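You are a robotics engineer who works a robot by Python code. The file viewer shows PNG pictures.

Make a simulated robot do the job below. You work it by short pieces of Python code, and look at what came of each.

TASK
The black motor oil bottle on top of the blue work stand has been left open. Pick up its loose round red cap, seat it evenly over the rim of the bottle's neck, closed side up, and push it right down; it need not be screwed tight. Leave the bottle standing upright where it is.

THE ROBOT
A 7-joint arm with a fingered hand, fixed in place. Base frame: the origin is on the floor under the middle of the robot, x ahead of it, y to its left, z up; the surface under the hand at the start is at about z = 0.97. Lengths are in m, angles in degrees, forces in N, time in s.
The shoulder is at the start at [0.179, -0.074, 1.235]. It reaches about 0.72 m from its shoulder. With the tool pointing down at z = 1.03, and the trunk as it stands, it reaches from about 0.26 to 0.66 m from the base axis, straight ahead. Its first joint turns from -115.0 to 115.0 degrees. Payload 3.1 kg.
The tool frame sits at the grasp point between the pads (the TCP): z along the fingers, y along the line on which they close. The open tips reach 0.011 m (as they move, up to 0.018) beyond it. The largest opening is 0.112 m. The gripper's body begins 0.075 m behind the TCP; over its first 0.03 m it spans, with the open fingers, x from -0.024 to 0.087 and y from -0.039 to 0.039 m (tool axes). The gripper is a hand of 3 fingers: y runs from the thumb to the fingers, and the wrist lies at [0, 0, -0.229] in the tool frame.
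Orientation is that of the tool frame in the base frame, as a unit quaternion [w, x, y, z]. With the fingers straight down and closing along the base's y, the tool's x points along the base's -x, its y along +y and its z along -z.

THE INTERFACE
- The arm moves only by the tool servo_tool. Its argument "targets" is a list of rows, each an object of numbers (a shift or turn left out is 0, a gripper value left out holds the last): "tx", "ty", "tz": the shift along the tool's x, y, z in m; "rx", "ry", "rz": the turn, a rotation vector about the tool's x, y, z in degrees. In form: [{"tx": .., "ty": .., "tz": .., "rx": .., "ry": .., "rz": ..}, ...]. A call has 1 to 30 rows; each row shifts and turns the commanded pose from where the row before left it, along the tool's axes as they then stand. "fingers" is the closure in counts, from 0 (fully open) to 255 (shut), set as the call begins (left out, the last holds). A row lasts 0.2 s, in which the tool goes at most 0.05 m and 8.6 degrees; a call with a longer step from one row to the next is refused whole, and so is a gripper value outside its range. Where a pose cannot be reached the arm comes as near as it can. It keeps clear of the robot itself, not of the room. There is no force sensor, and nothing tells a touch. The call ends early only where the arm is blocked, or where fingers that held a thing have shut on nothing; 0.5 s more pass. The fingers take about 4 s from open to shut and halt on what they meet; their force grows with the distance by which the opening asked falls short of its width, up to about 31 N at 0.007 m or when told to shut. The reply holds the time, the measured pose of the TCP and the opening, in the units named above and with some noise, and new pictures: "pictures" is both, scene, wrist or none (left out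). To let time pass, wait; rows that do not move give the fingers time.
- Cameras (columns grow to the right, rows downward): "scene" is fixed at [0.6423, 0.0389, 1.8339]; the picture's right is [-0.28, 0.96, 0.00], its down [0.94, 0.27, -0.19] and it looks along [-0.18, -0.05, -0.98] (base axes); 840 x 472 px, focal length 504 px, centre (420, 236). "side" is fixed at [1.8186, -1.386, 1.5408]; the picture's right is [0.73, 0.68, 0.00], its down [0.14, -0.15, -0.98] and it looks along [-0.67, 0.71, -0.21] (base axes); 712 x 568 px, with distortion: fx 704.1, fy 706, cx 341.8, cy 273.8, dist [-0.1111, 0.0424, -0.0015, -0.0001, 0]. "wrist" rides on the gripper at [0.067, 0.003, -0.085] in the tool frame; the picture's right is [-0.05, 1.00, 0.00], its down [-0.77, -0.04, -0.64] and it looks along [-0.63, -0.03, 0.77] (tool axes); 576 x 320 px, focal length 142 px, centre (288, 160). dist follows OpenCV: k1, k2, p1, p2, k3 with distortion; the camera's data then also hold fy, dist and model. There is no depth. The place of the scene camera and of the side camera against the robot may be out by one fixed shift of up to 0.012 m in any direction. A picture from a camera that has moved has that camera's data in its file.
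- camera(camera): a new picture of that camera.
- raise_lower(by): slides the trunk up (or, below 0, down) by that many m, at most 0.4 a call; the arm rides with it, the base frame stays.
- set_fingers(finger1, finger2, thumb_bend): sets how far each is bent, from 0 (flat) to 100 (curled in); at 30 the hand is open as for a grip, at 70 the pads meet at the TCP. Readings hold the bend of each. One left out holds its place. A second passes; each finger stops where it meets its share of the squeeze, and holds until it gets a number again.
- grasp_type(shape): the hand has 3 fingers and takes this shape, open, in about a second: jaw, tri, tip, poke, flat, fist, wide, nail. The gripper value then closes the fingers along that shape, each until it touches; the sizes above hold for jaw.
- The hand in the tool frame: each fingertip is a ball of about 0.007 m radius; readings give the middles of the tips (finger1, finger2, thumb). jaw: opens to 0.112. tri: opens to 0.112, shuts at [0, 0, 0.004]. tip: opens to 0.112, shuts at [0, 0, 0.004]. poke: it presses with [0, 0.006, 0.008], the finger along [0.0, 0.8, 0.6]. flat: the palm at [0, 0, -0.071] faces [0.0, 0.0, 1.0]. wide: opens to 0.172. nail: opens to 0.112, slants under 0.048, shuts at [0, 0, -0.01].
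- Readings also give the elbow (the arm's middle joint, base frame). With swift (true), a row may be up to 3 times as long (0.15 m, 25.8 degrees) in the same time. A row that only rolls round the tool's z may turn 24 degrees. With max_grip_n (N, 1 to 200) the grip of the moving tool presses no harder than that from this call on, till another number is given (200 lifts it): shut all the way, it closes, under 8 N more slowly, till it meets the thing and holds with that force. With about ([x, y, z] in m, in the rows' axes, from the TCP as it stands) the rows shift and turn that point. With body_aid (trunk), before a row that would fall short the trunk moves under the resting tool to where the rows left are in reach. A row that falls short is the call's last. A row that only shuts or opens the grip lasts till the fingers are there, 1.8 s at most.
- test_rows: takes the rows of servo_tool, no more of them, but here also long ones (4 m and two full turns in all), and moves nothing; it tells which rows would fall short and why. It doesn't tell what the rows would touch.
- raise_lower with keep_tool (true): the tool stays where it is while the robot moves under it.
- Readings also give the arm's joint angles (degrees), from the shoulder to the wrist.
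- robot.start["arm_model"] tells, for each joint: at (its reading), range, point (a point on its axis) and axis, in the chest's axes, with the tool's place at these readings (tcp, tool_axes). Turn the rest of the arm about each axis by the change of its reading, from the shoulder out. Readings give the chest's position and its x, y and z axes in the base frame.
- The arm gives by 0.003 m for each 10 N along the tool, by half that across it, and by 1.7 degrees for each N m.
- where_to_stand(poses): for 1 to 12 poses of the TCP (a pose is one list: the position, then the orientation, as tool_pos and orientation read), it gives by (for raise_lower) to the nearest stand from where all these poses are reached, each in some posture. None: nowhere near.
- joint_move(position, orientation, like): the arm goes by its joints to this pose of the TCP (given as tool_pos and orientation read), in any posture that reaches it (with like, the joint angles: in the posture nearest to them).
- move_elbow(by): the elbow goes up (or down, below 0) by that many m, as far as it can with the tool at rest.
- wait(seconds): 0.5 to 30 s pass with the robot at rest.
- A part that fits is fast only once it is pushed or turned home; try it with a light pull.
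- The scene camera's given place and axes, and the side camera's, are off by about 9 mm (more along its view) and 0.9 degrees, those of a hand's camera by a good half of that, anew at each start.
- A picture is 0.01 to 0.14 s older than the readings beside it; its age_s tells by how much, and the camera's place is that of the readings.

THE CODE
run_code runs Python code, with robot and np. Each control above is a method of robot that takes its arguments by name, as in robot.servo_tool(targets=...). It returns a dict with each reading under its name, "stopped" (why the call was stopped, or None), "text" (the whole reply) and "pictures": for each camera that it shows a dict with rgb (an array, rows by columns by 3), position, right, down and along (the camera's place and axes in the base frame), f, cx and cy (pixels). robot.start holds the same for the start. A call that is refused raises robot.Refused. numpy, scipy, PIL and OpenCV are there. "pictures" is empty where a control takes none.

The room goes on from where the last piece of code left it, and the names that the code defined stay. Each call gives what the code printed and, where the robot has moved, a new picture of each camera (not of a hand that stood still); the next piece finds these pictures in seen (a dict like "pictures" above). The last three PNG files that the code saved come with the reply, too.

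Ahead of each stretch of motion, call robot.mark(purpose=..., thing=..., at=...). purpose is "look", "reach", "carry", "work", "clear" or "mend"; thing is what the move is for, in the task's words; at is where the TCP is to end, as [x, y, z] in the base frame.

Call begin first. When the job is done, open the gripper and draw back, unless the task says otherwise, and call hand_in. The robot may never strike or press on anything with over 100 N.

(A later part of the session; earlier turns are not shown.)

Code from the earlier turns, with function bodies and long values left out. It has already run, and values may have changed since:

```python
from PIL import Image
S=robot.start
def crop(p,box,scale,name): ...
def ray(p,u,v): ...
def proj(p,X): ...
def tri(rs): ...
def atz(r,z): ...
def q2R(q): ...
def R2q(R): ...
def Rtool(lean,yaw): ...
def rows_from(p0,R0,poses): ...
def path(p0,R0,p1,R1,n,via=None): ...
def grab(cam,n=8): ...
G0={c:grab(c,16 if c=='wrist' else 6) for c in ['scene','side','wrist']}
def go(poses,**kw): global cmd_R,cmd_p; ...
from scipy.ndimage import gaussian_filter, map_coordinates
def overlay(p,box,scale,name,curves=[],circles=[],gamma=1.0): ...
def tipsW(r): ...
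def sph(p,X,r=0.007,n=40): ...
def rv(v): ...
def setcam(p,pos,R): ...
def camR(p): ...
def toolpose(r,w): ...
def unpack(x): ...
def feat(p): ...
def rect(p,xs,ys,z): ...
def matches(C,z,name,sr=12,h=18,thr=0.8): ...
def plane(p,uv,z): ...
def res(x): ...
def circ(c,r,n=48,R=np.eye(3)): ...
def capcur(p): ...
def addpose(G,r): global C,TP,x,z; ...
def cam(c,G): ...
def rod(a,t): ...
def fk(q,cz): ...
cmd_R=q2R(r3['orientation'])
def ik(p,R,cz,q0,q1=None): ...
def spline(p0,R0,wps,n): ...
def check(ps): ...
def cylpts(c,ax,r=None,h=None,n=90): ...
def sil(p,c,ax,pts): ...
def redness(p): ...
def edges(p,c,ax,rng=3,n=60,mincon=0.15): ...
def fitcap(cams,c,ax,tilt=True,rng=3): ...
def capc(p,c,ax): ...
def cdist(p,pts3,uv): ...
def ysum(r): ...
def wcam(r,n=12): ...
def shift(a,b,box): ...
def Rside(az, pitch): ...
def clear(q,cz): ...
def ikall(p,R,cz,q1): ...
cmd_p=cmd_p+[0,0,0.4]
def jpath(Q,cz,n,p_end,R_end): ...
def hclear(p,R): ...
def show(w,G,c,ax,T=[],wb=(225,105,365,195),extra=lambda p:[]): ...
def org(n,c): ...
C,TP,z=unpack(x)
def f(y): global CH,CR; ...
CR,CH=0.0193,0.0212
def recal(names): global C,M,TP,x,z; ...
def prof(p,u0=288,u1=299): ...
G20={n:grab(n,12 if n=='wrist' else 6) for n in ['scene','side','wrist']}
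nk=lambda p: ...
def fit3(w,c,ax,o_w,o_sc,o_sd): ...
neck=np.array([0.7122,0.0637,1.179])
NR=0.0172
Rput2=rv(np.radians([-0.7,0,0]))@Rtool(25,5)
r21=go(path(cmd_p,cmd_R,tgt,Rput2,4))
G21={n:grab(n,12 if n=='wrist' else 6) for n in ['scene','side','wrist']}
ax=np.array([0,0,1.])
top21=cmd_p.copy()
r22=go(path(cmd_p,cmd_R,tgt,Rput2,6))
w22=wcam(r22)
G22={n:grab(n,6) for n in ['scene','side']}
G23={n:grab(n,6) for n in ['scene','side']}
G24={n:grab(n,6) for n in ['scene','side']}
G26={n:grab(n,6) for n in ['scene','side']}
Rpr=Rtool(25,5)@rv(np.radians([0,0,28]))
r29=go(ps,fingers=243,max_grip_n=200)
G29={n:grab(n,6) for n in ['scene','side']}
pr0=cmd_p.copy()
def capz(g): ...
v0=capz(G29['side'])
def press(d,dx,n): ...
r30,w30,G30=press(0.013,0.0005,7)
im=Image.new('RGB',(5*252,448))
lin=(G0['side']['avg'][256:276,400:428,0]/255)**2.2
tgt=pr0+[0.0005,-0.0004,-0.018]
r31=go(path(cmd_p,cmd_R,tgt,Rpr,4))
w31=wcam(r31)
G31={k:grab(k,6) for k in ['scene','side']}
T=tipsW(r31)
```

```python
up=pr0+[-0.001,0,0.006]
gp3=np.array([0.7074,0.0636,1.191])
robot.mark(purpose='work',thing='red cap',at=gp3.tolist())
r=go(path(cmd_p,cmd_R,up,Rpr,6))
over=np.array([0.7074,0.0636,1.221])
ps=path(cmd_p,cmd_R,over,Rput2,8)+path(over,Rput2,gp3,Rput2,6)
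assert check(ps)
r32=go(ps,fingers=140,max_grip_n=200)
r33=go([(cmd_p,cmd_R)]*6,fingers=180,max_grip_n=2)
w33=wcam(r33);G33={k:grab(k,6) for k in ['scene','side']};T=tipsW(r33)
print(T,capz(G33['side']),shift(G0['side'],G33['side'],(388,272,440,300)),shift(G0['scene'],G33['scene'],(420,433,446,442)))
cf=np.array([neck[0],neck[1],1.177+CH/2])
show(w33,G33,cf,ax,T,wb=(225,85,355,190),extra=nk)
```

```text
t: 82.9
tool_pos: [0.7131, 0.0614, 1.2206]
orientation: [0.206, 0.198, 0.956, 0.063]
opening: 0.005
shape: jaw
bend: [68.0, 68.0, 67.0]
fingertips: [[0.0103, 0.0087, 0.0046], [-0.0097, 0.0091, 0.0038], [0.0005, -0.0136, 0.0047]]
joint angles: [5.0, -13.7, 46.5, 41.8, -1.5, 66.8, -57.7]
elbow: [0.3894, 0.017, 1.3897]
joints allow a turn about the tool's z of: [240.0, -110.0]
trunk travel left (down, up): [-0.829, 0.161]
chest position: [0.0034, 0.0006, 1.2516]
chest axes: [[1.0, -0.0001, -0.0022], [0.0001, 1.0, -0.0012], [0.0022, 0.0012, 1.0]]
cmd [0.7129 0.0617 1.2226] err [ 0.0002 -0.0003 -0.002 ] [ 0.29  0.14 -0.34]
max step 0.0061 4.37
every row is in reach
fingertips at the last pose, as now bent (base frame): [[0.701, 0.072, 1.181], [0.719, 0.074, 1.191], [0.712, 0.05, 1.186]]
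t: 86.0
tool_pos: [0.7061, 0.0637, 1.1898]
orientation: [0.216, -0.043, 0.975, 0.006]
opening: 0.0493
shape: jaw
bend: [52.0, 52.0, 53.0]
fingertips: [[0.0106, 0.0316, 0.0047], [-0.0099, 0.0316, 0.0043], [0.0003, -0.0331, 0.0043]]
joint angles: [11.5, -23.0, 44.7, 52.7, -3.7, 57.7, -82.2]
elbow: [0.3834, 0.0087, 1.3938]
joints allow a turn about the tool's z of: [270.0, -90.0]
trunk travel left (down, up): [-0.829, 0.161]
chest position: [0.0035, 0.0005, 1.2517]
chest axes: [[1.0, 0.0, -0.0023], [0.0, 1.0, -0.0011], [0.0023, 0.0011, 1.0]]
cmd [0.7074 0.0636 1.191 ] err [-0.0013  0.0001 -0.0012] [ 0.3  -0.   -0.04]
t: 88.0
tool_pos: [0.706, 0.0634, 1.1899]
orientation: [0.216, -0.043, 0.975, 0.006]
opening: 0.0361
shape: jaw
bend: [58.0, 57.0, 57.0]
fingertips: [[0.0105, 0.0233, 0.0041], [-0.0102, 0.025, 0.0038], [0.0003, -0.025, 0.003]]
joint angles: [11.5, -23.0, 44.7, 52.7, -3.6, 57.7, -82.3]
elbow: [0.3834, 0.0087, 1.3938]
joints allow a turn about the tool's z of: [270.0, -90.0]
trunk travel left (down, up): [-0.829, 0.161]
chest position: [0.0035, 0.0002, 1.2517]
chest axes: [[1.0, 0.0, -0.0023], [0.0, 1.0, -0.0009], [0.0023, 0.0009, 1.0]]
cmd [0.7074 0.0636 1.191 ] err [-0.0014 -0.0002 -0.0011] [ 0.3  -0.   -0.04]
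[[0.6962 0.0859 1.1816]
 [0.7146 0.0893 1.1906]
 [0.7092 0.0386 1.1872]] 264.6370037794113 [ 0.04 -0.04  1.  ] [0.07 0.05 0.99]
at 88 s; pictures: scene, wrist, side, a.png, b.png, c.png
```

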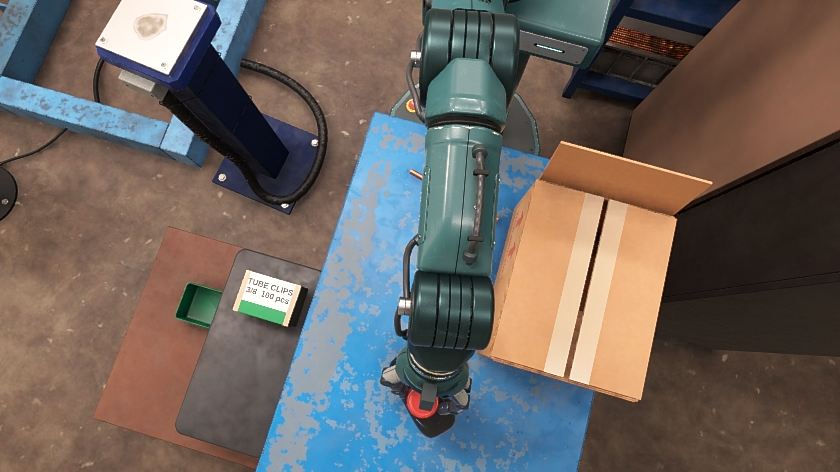

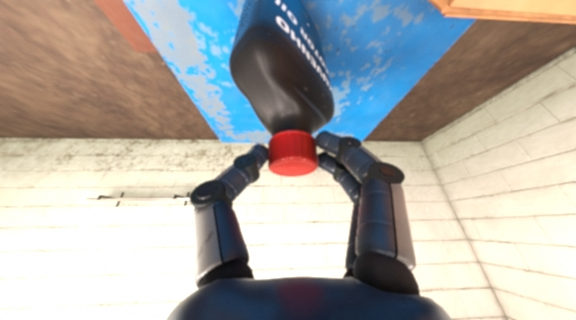

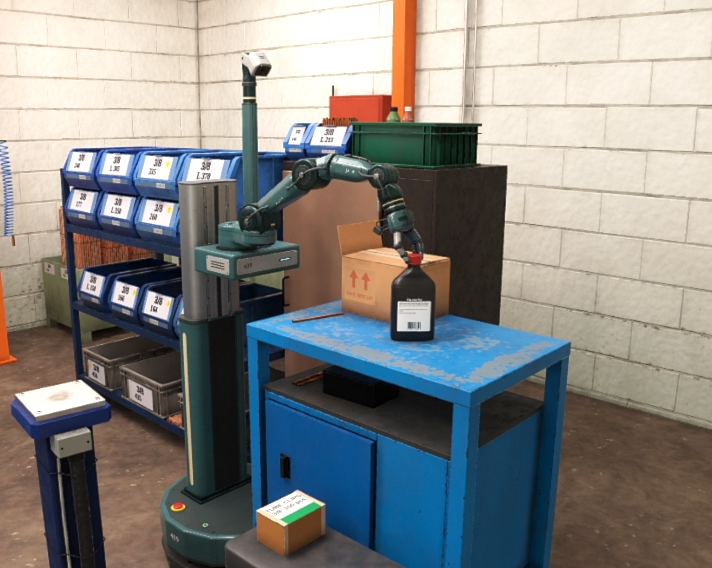

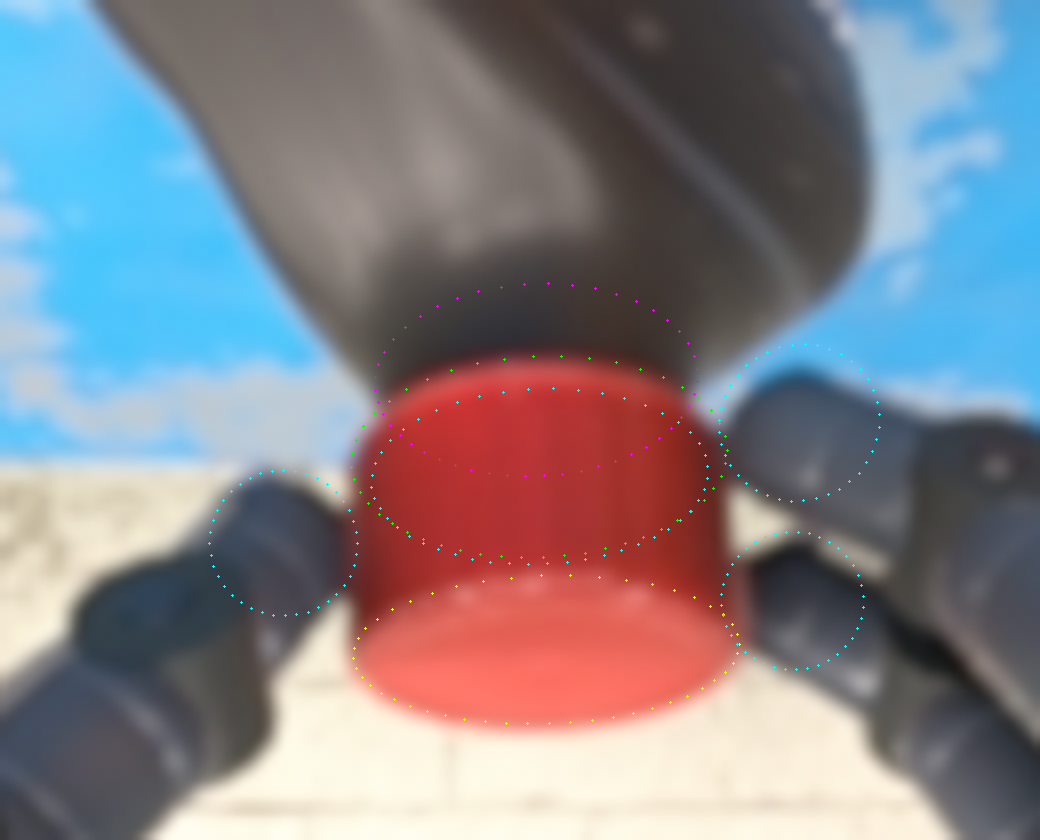

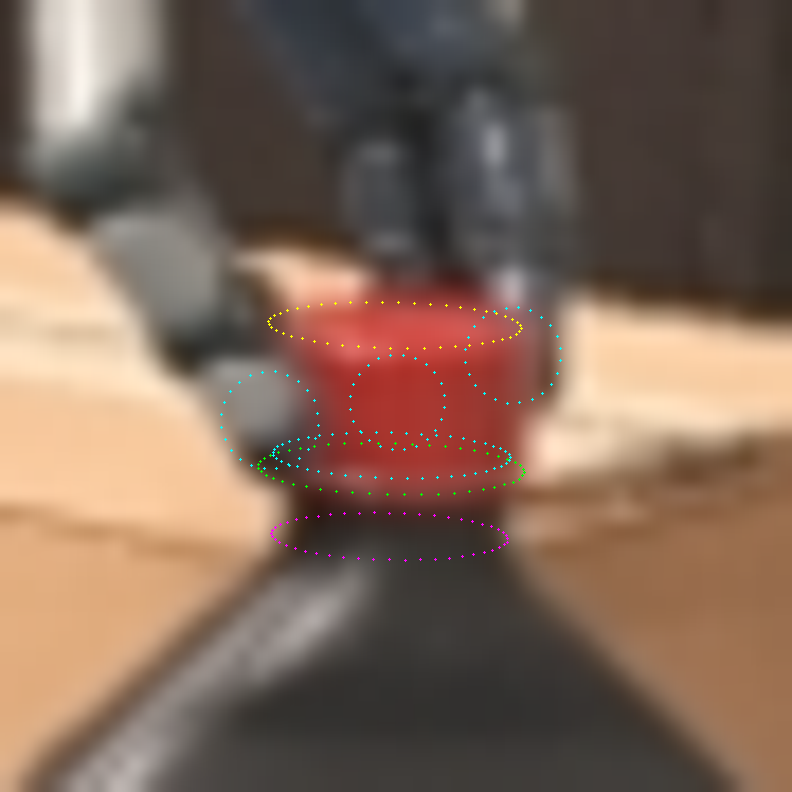

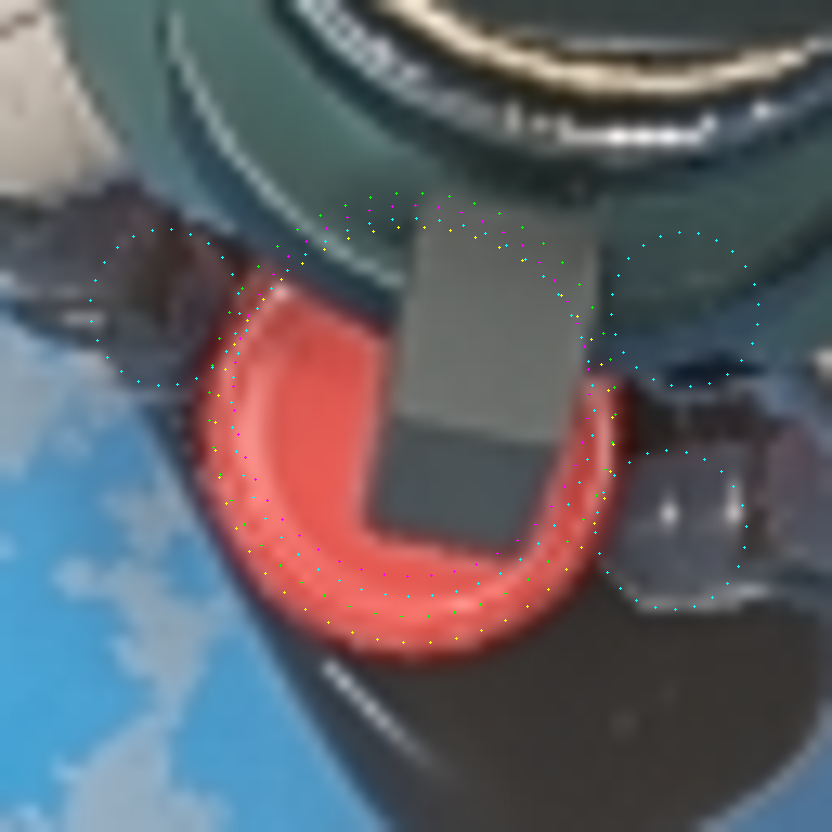

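```python
tgt=cmd_p+[0,0,0.0055]
robot.mark(purpose='work',thing='red cap',at=tgt.tolist())
r34=go(path(cmd_p,cmd_R,tgt,Rput2,5))
w34=wcam(r34);G34={k:grab(k,6) for k in ['scene','side']};T=tipsW(r34)
print(T,'rim row',capz(G34['side']),'bottle',shift(G0['side'],G34['side'],(388,272,440,300)),shift(G0['side'],G34['side'],(394,300,434,334)),'cap in hand',shift(w33,w34,(274,145,314,178)))
show(w34,G34,cf,ax,T,wb=(225,85,355,190),extra=nk)
```

```text
t: 89.5
tool_pos: [0.7097, 0.0624, 1.1955]
orientation: [0.216, -0.043, 0.975, 0.006]
opening: 0.0361
shape: jaw
bend: [58.0, 57.0, 57.0]
fingertips: [[0.0097, 0.0237, 0.0043], [-0.0103, 0.0247, 0.0046], [0.0003, -0.025, 0.003]]
joint angles: [10.9, -22.0, 45.0, 50.8, -3.4, 59.3, -82.8]
elbow: [0.385, 0.0105, 1.397]
joints allow a turn about the tool's z of: [270.0, -90.0]
trunk travel left (down, up): [-0.829, 0.161]
chest position: [0.0037, 0.0006, 1.2517]
chest axes: [[1.0, 0.0, -0.0024], [0.0, 1.0, -0.0012], [0.0024, 0.0012, 1.0]]
cmd [0.7074 0.0636 1.1965] err [ 0.0023 -0.0012 -0.001 ] [ 0.3  -0.   -0.04]
[[0.7007 0.0854 1.1873]
 [0.7188 0.088  1.1955]
 [0.7129 0.0376 1.1928]] rim row 264.652101919055 bottle [ 0.03 -0.02  1.  ] [0.02 0.02 1.  ] cap in hand (np.int64(0), np.int64(-6), 'edge')
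at 89 s; pictures: scene, wrist, side, a.png, b.png, c.png
```

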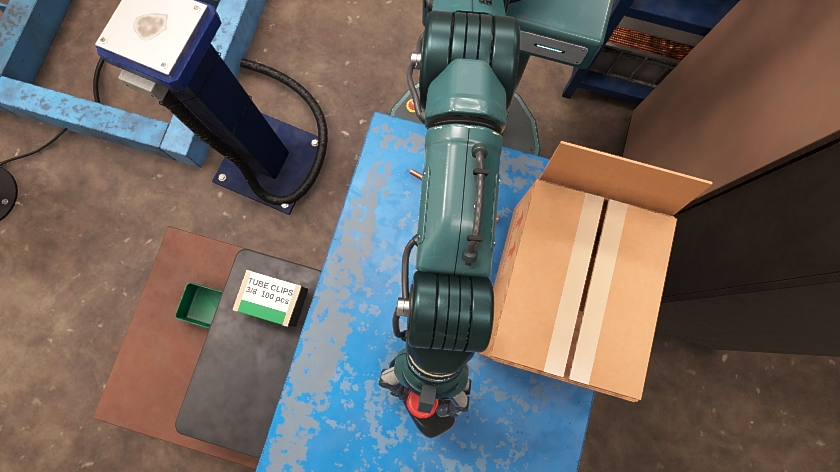

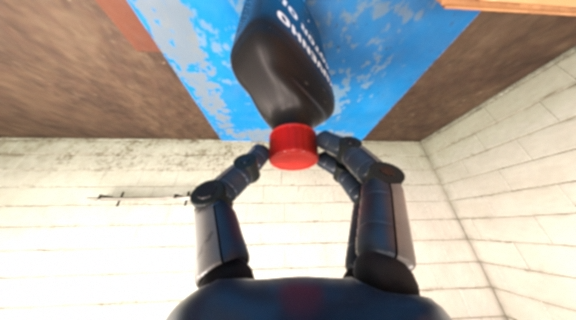

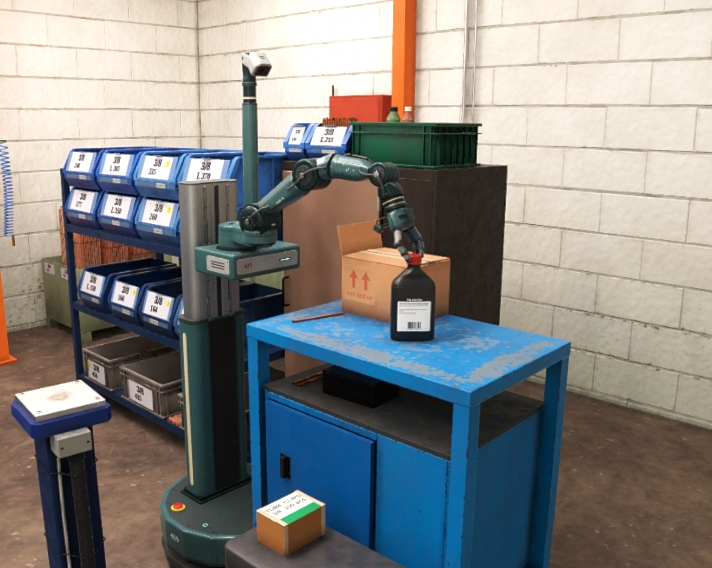

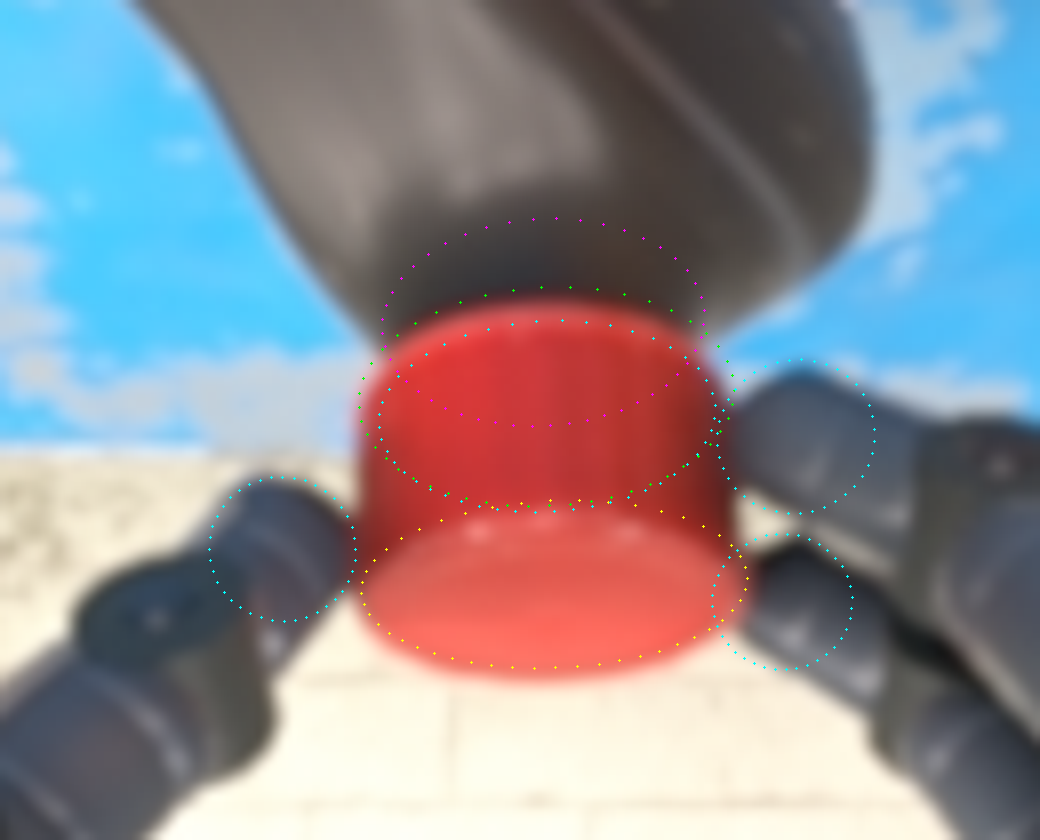

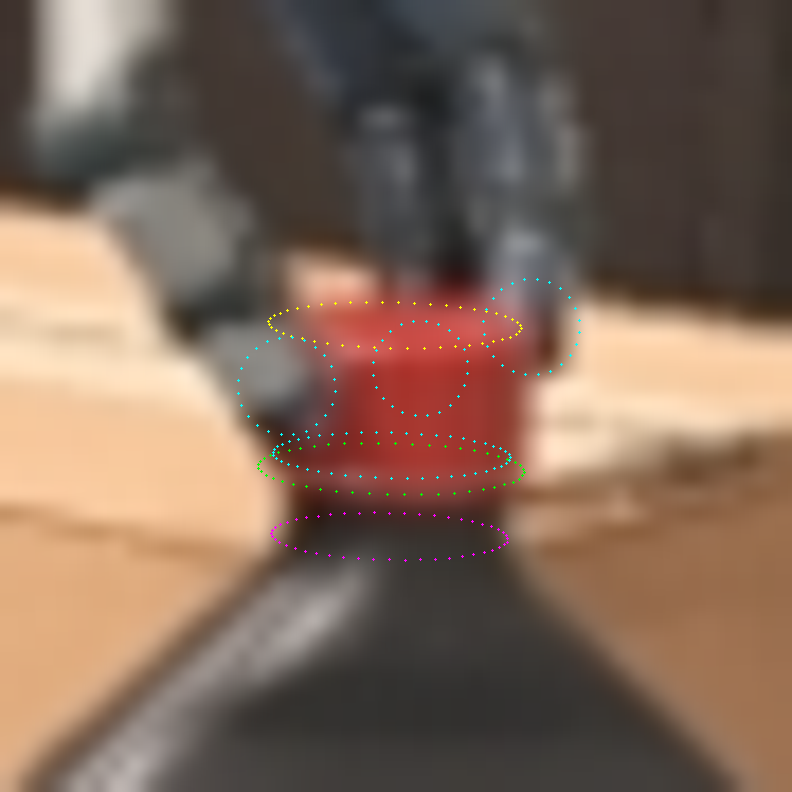

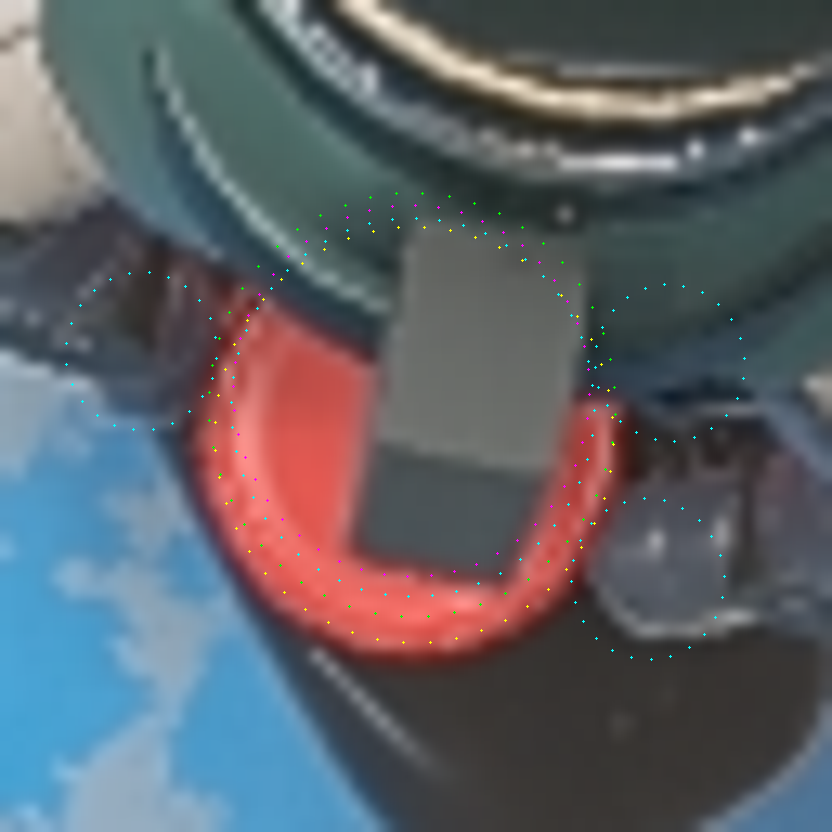

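```python
tgt=cmd_p+[0,0,0.0035]
robot.mark(purpose='work',thing='red cap',at=tgt.tolist())
r35=go([(cmd_p,cmd_R)]*3,fingers=186,max_grip_n=3)
w35=wcam(r35);print('rim row',capz(grab('side',6)))
r36=go(path(cmd_p,cmd_R,tgt,Rput2,4))
w36=wcam(r36);G36={k:grab(k,6) for k in ['scene','side']};T=tipsW(r36)
print(T,'rim row',capz(G36['side']),'bottle',shift(G0['side'],G36['side'],(388,272,440,300)),shift(G0['side'],G36['side'],(394,300,434,334)),'cap in hand',shift(w35,w36,(274,140,314,172)))
print('thumb',shift(w34,w35,(236,150,260,172)),shift(w35,w36,(236,150,260,172)),'finger1',shift(w34,w35,(330,134,358,152)),shift(w35,w36,(330,134,358,152)))
show(w36,G36,cf,ax,T,wb=(225,85,355,190),extra=nk)
```

```text
t: 90.2
tool_pos: [0.7096, 0.0623, 1.1956]
orientation: [0.216, -0.043, 0.975, 0.006]
opening: 0.0345
shape: jaw
bend: [58.0, 57.0, 58.0]
fingertips: [[0.0095, 0.0235, 0.0039], [-0.0101, 0.0256, 0.0044], [-0.0003, -0.0245, 0.0045]]
joint angles: [10.9, -22.0, 45.0, 50.8, -3.4, 59.3, -82.8]
elbow: [0.385, 0.0105, 1.397]
joints allow a turn about the tool's z of: [270.0, -90.0]
trunk travel left (down, up): [-0.829, 0.161]
chest position: [0.0036, 0.0006, 1.2517]
chest axes: [[1.0, 0.0, -0.0024], [0.0, 1.0, -0.0012], [0.0024, 0.0012, 1.0]]
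cmd [0.7074 0.0636 1.1965] err [ 0.0022 -0.0013 -0.0009] [ 0.3  -0.   -0.04]
rim row 264.65088951587677
t: 91.5
tool_pos: [0.7083, 0.0635, 1.1986]
orientation: [0.217, -0.044, 0.975, 0.007]
opening: 0.0345
shape: jaw
bend: [58.0, 57.0, 58.0]
fingertips: [[0.0095, 0.0235, 0.0039], [-0.0101, 0.0256, 0.0044], [-0.0003, -0.0245, 0.0045]]
joint angles: [10.3, -21.3, 45.4, 49.3, -3.3, 60.4, -83.1]
elbow: [0.387, 0.0123, 1.3931]
joints allow a turn about the tool's z of: [270.0, -90.0]
trunk travel left (down, up): [-0.829, 0.161]
chest position: [0.0033, 0.0005, 1.2517]
chest axes: [[1.0, 0.0, -0.0021], [0.0, 1.0, -0.0011], [0.0021, 0.0011, 1.0]]
cmd [0.7074 0.0636 1.2   ] err [ 0.0009 -0.0001 -0.0014] [ 0.4  -0.11  0.1 ]
[[0.6993 0.0862 1.1909]
 [0.717  0.09   1.1988]
 [0.7126 0.0393 1.1948]] rim row 263.4496564976871 bottle [ 0.04 -0.02  1.  ] [0.03 0.02 1.  ] cap in hand [-0.46 -0.2   0.99]
thumb [ 0.56 -0.43  0.99] [-0.09 -0.11  1.  ] finger1 [-0.19 -0.08  1.  ] [-0.65 -0.29  0.98]
at 91 s; pictures: scene, wrist, side, a.png, b.png, c.png
```

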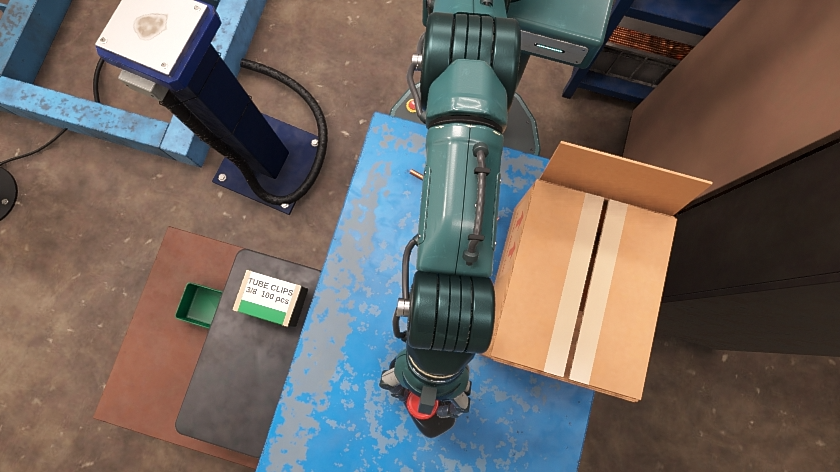

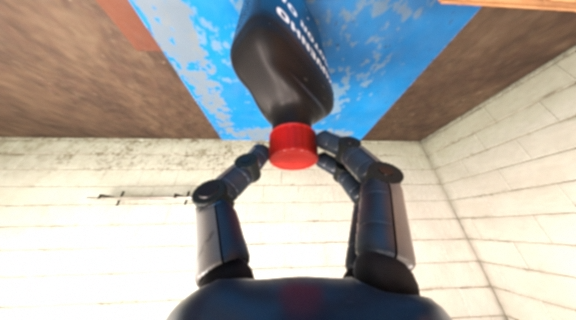

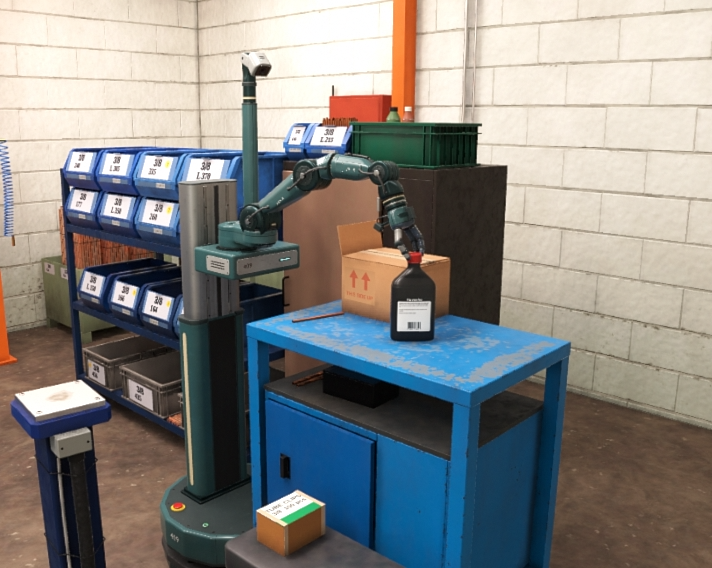

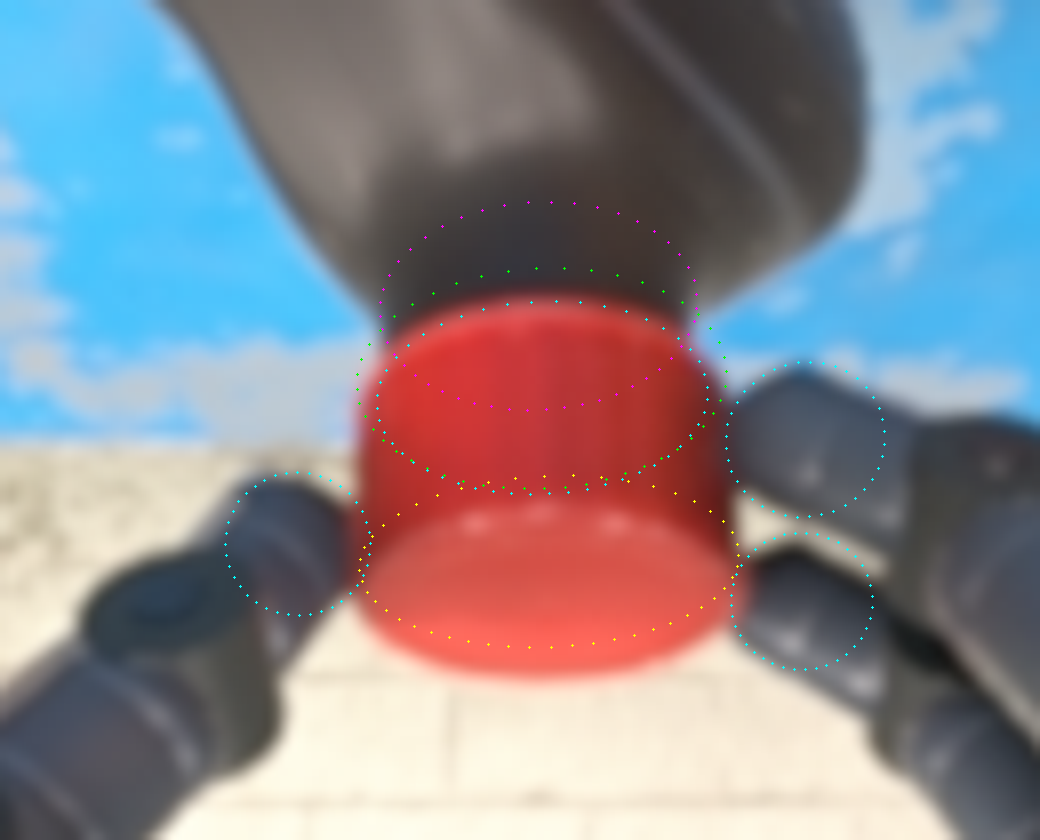

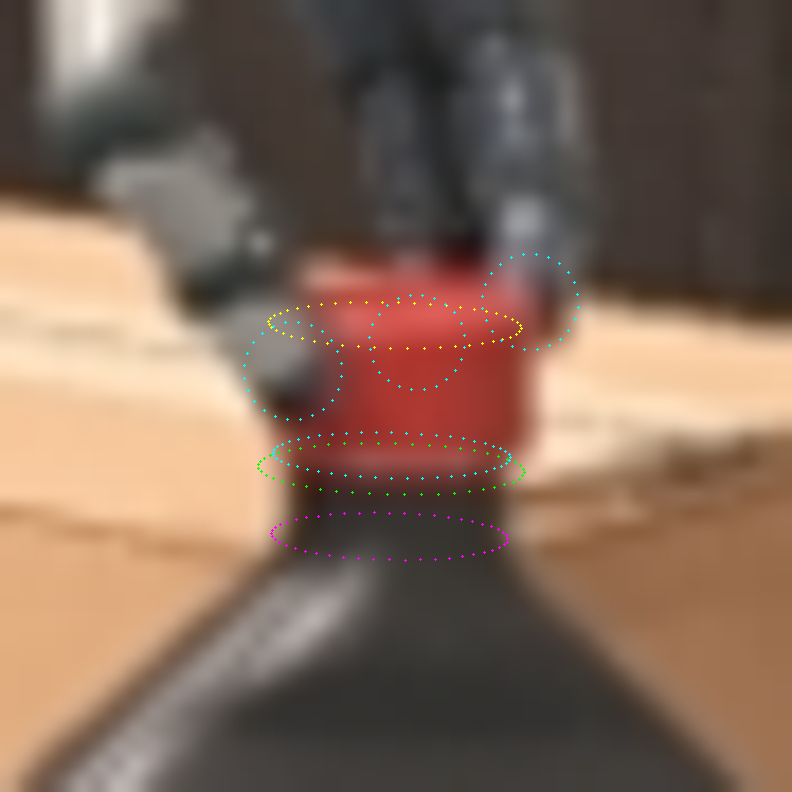

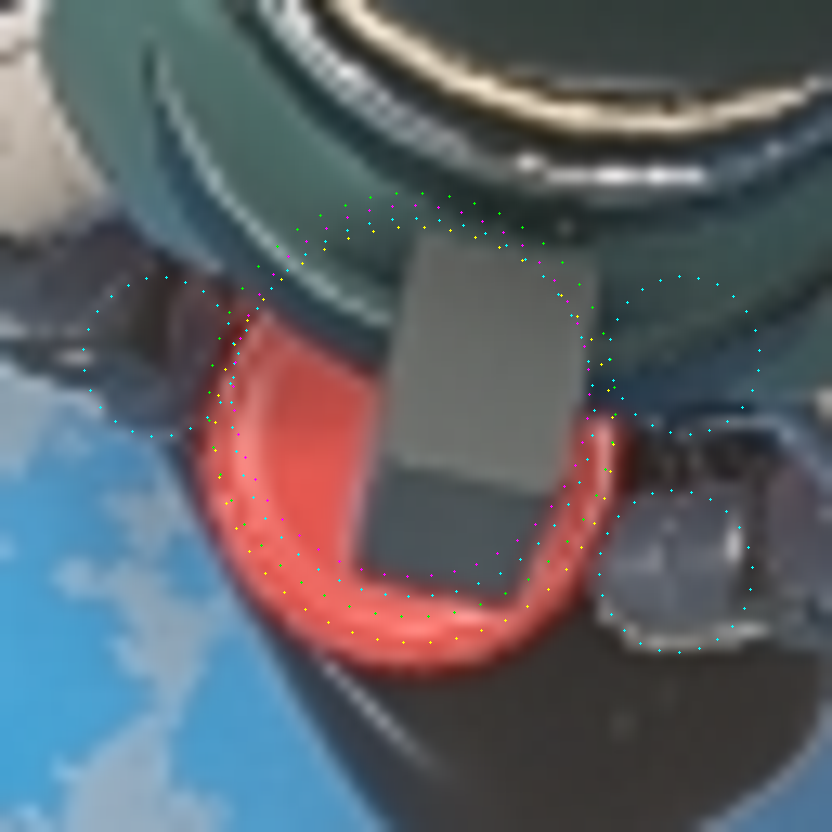

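```python
def arc(g,angs):
    o=proj(C['scene'],[neck[0],neck[1],1.197])[0];out=[]
    for a in np.radians(angs):
        rr=np.arange(13,20,.05);f=np.mean([map_coordinates(g['avg'][...,0]-g['avg'][...,2],[o[1]+rr*np.sin(a+d)-.5,o[0]+rr*np.cos(a+d)-.5],order=3) for d in np.linspace(-.1,.1,5)],0)
        gr=-np.gradient(gaussian_filter(f,6));out.append(rr[gr.argmax()])
    return np.round(out,2)
for n,g in [('21 held above',G21),('22 light push',G22),('23 let go',G23),('26',G26),('33 regrip',G33),('34 first pull',G34),('36 freed',G36)]:
    print(n,arc(g['scene'],[25,50,75,100,125,150,175]))
for n,g in [('22',G22),('24',G24),('26',G26),('29',G29),('30',G30),('31',G31),('33',G33),('34',G34)]:
    print(n,shift(G23['side'],g['side'],(413,259,425,270)))
im=Image.new('RGB',(1200,620))
im.paste(overlay(G20['wrist'],(268,100,318,135),12,None,gamma=.45),(0,0))
im.paste(overlay(G0['scene'],(404,381,441,418),16,None,gamma=.5),(600,0));im.save('a.png')
im=Image.new('RGB',(1200,800))
for i,g in enumerate([G21['wrist'],w22,w33,w34,w35,w36]): im.paste(overlay(g,(254,108,334,188),5,None,gamma=.7),(400*(i%3),400*(i//3)))
im.save('b.png')
print(shift(w34,w35,(274,140,314,172)))
```

```text
21 held above [16.25 17.15 17.35 17.55 17.45 17.1  16.5 ]
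22 light push [15.9  16.4  16.85 17.   16.8  16.95 16.55]
23 let go [16.65 18.25 13.   18.25 16.85 17.05 16.7 ]
26 [14.1  19.65 13.   18.8  16.85 17.   16.65]
33 regrip [16.15 16.6  16.95 17.   16.7  16.65 16.3 ]
34 first pull [15.95 16.6  16.95 17.05 16.85 16.9  16.5 ]
36 freed [16.35 17.6  18.   18.1  17.8  17.3  16.45]
22 [0.25 0.28 0.96]
24 [ 0.07 -0.    1.  ]
26 [ 0.07 -0.01  1.  ]
29 [0.05 0.02 1.  ]
30 [0.03 0.02 1.  ]
31 [-0.06 -0.02  1.  ]
33 [0.21 0.2  0.98]
34 [0.11 0.   1.  ]
[ 0.34 -0.08  0.99]
at 91 s; pictures: a.png, b.png
```

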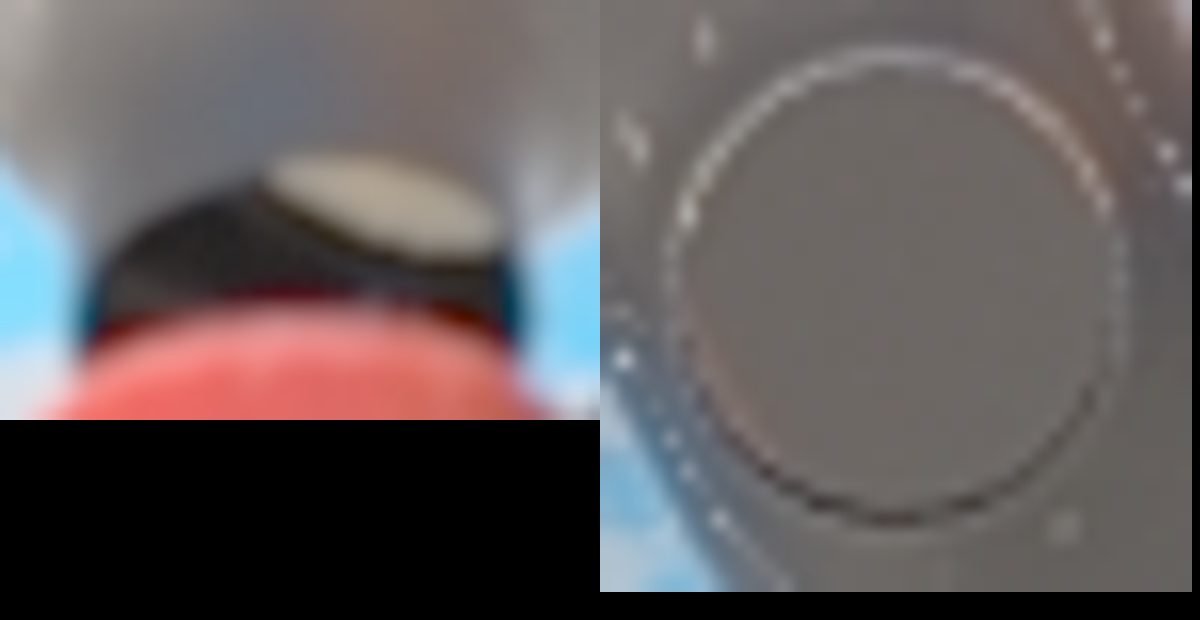

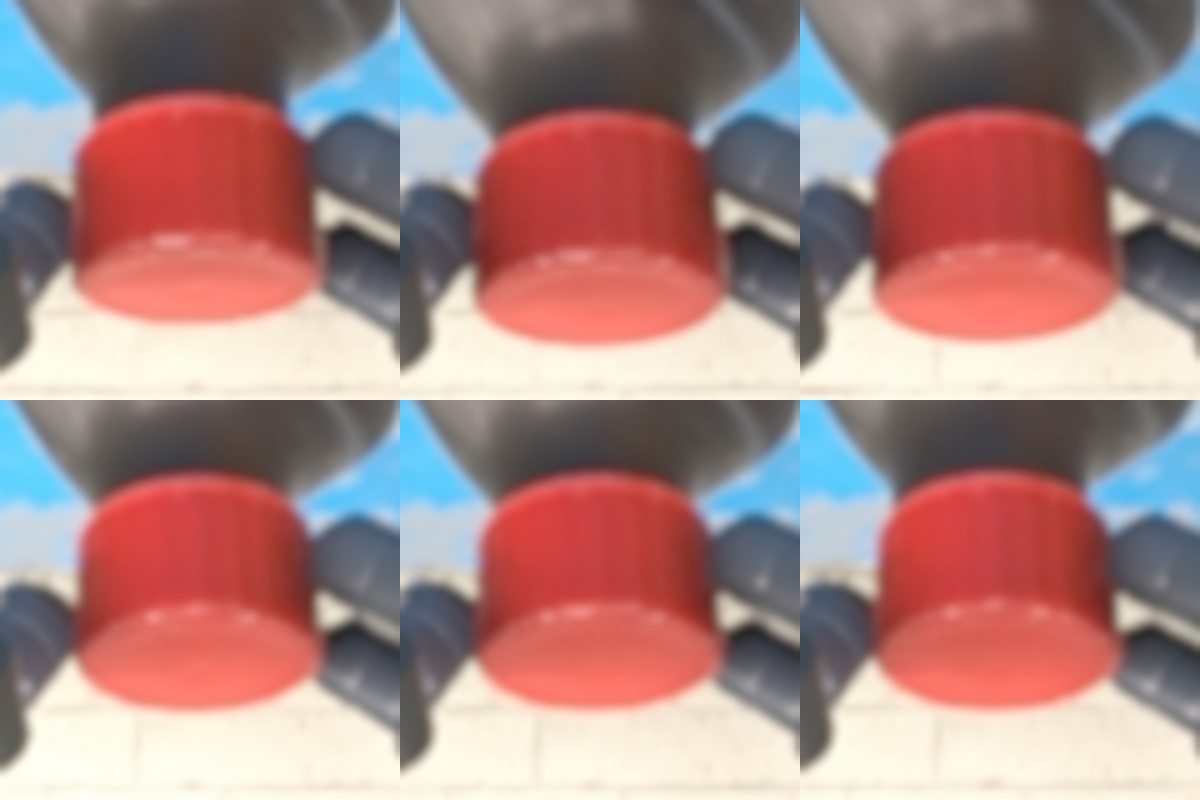

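```python
def defl(r,cp,cR):
    qm=np.array(r['joint angles']);qc,e=ik(np.array(cp),cR,1.2517,qm,qm[0]);return qm-qc
d29=defl(r29,pr0,Rpr);d30=defl(r30,[0.7144,0.0618,1.2036],Rpr);d31=defl(r31,[0.7144,0.0613,1.1986],Rpr)
d21=defl(r21,top21,Rput2);d22=defl(r22,top21-[0,0,.009],Rput2);d32=defl(r32,gp3,Rput2)
for n,d in [('21',d21),('22',d22),('32',d32),('29',d29),('30',d30),('31',d31)]: print(n,d.round(2))
def J(q,cz):
    p=fk(q,cz)[0];return np.stack([(fk(q+np.eye(7)[i]*.01,cz)[0]-p)/np.radians(.01) for i in range(7)],1),p
free=(d21+d32+d29)/3
for r,d,tilt in [(r30,d30,.0034),(r31,d31,.0041)]:
    Jp,p=J(np.array(r['joint angles']),1.2517);idx=[2,3,5]
    cF=np.radians((d-free)[idx])/Jp[2,idx];colF=tilt/(p[0]+.1)
    print('levers',Jp[2,idx],'parts mm',np.radians((d-free)[idx])*Jp[2,idx]*1e3,tilt*(p[0]+.1)*1e3)
    for nm,q0 in [('start',np.array(S['joint angles'])),('0.46',ik(np.array([.46,0,1.03]),Rtool(0,0),1.255,np.array([0,0,50,110,0,20,-90.]),0)[0]),('0.6',ik(np.array([.6,0,1.03]),Rtool(0,0),1.255,np.array([0,0,50,110,0,20,-90.]),0)[0])]:
        J0,pp=J(q0,1.255);print('  nominal figure taken at',nm,'-> F =',((cF*J0[2,idx]**2).sum()+colF*(pp[0]+.1)**2)/.0003,' arm only',(cF*J0[2,idx]**2).sum()/.0003)
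```

```text
21 [ 0.    0.28 -0.43  0.14  0.46  0.27 -0.13]
22 [ 0.    0.36 -0.56  0.41  0.48 -0.1  -0.31]
32 [ 0.    0.11 -1.45  2.13  0.29 -1.    0.02]
29 [ 0.    0.2  -0.32  0.45  0.4   0.02 -0.05]
30 [-0.    0.35 -0.42 -1.38  0.38  1.04 -0.06]
31 [-0.    0.21 -0.98 -1.38  0.43  1.1  -0.09]
levers [-0.5213 -0.3267 -0.0991] parts mm [-2.8456 13.024  -2.2064] 2.7728151669750063
  nominal figure taken at start -> F = 22.905045087444034  arm only 17.94388264928715
  nominal figure taken at 0.46 -> F = 8.35831283849323  arm only 4.000267689262829
  nominal figure taken at 0.6 -> F = 16.86736047651501  arm only 10.05791556268864
levers [-0.5219 -0.3289 -0.1009] parts mm [ 2.3118 13.1116 -2.3583] 3.3442310318725323
  nominal figure taken at start -> F = 30.194087072901283  arm only 24.212478711543824
  nominal figure taken at 0.46 -> F = 13.476393941718582  arm only 8.221956170579114
  nominal figure taken at 0.6 -> F = 28.262416652680454  arm only 20.052358397083612
at 91 s; pictures: none, as the robot has not moved
```

```python
base36=cmd_p.copy();hi=base36+[-0.0004,0,0.011];tgt=base36+[-0.0005,0,0.002]
robot.mark(purpose='mend',thing='red cap',at=(base36+[-0.0005,0,-0.005]).tolist())
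r37=go(path(cmd_p,cmd_R,hi,Rput2,3)+[(hi,Rput2)]+path(hi,Rput2,tgt,Rput2,4))
w37=wcam(r37);G37={k:grab(k,6) for k in ['scene','side']}
print('rim row',capz(G37['side']),'arc',arc(G37['scene'],[25,50,75,100,125,150,175]),'in hand',shift(w36,w37,(274,140,314,172)))
show(w37,G37,cf+[0,0,0.005],ax,[],wb=(225,85,355,190),extra=nk)
```

```text
t: 93.4
tool_pos: [0.7074, 0.0631, 1.2018]
orientation: [0.215, -0.043, 0.976, 0.006]
opening: 0.0338
shape: jaw
bend: [58.0, 57.0, 58.0]
fingertips: [[0.0095, 0.0235, 0.0039], [-0.0101, 0.0256, 0.0044], [0.0, -0.0241, 0.0035]]
joint angles: [10.6, -21.7, 44.6, 50.4, -3.4, 60.1, -82.9]
elbow: [0.382, 0.0103, 1.3958]
joints allow a turn about the tool's z of: [270.0, -90.0]
trunk travel left (down, up): [-0.829, 0.161]
chest position: [0.0035, 0.0005, 1.2517]
chest axes: [[1.0, 0.0, -0.0022], [0.0, 1.0, -0.0011], [0.0022, 0.0011, 1.0]]
cmd [0.7069 0.0636 1.202 ] err [ 0.0005 -0.0005 -0.0002] [ 0.3   0.14 -0.04]
rim row 262.497871221276 arc [15.95 16.5  16.6  16.6  16.4  16.45 16.35] in hand [ 0.78 -0.26  0.99]
at 93 s; pictures: scene, wrist, side, a.png, b.png, c.png
```

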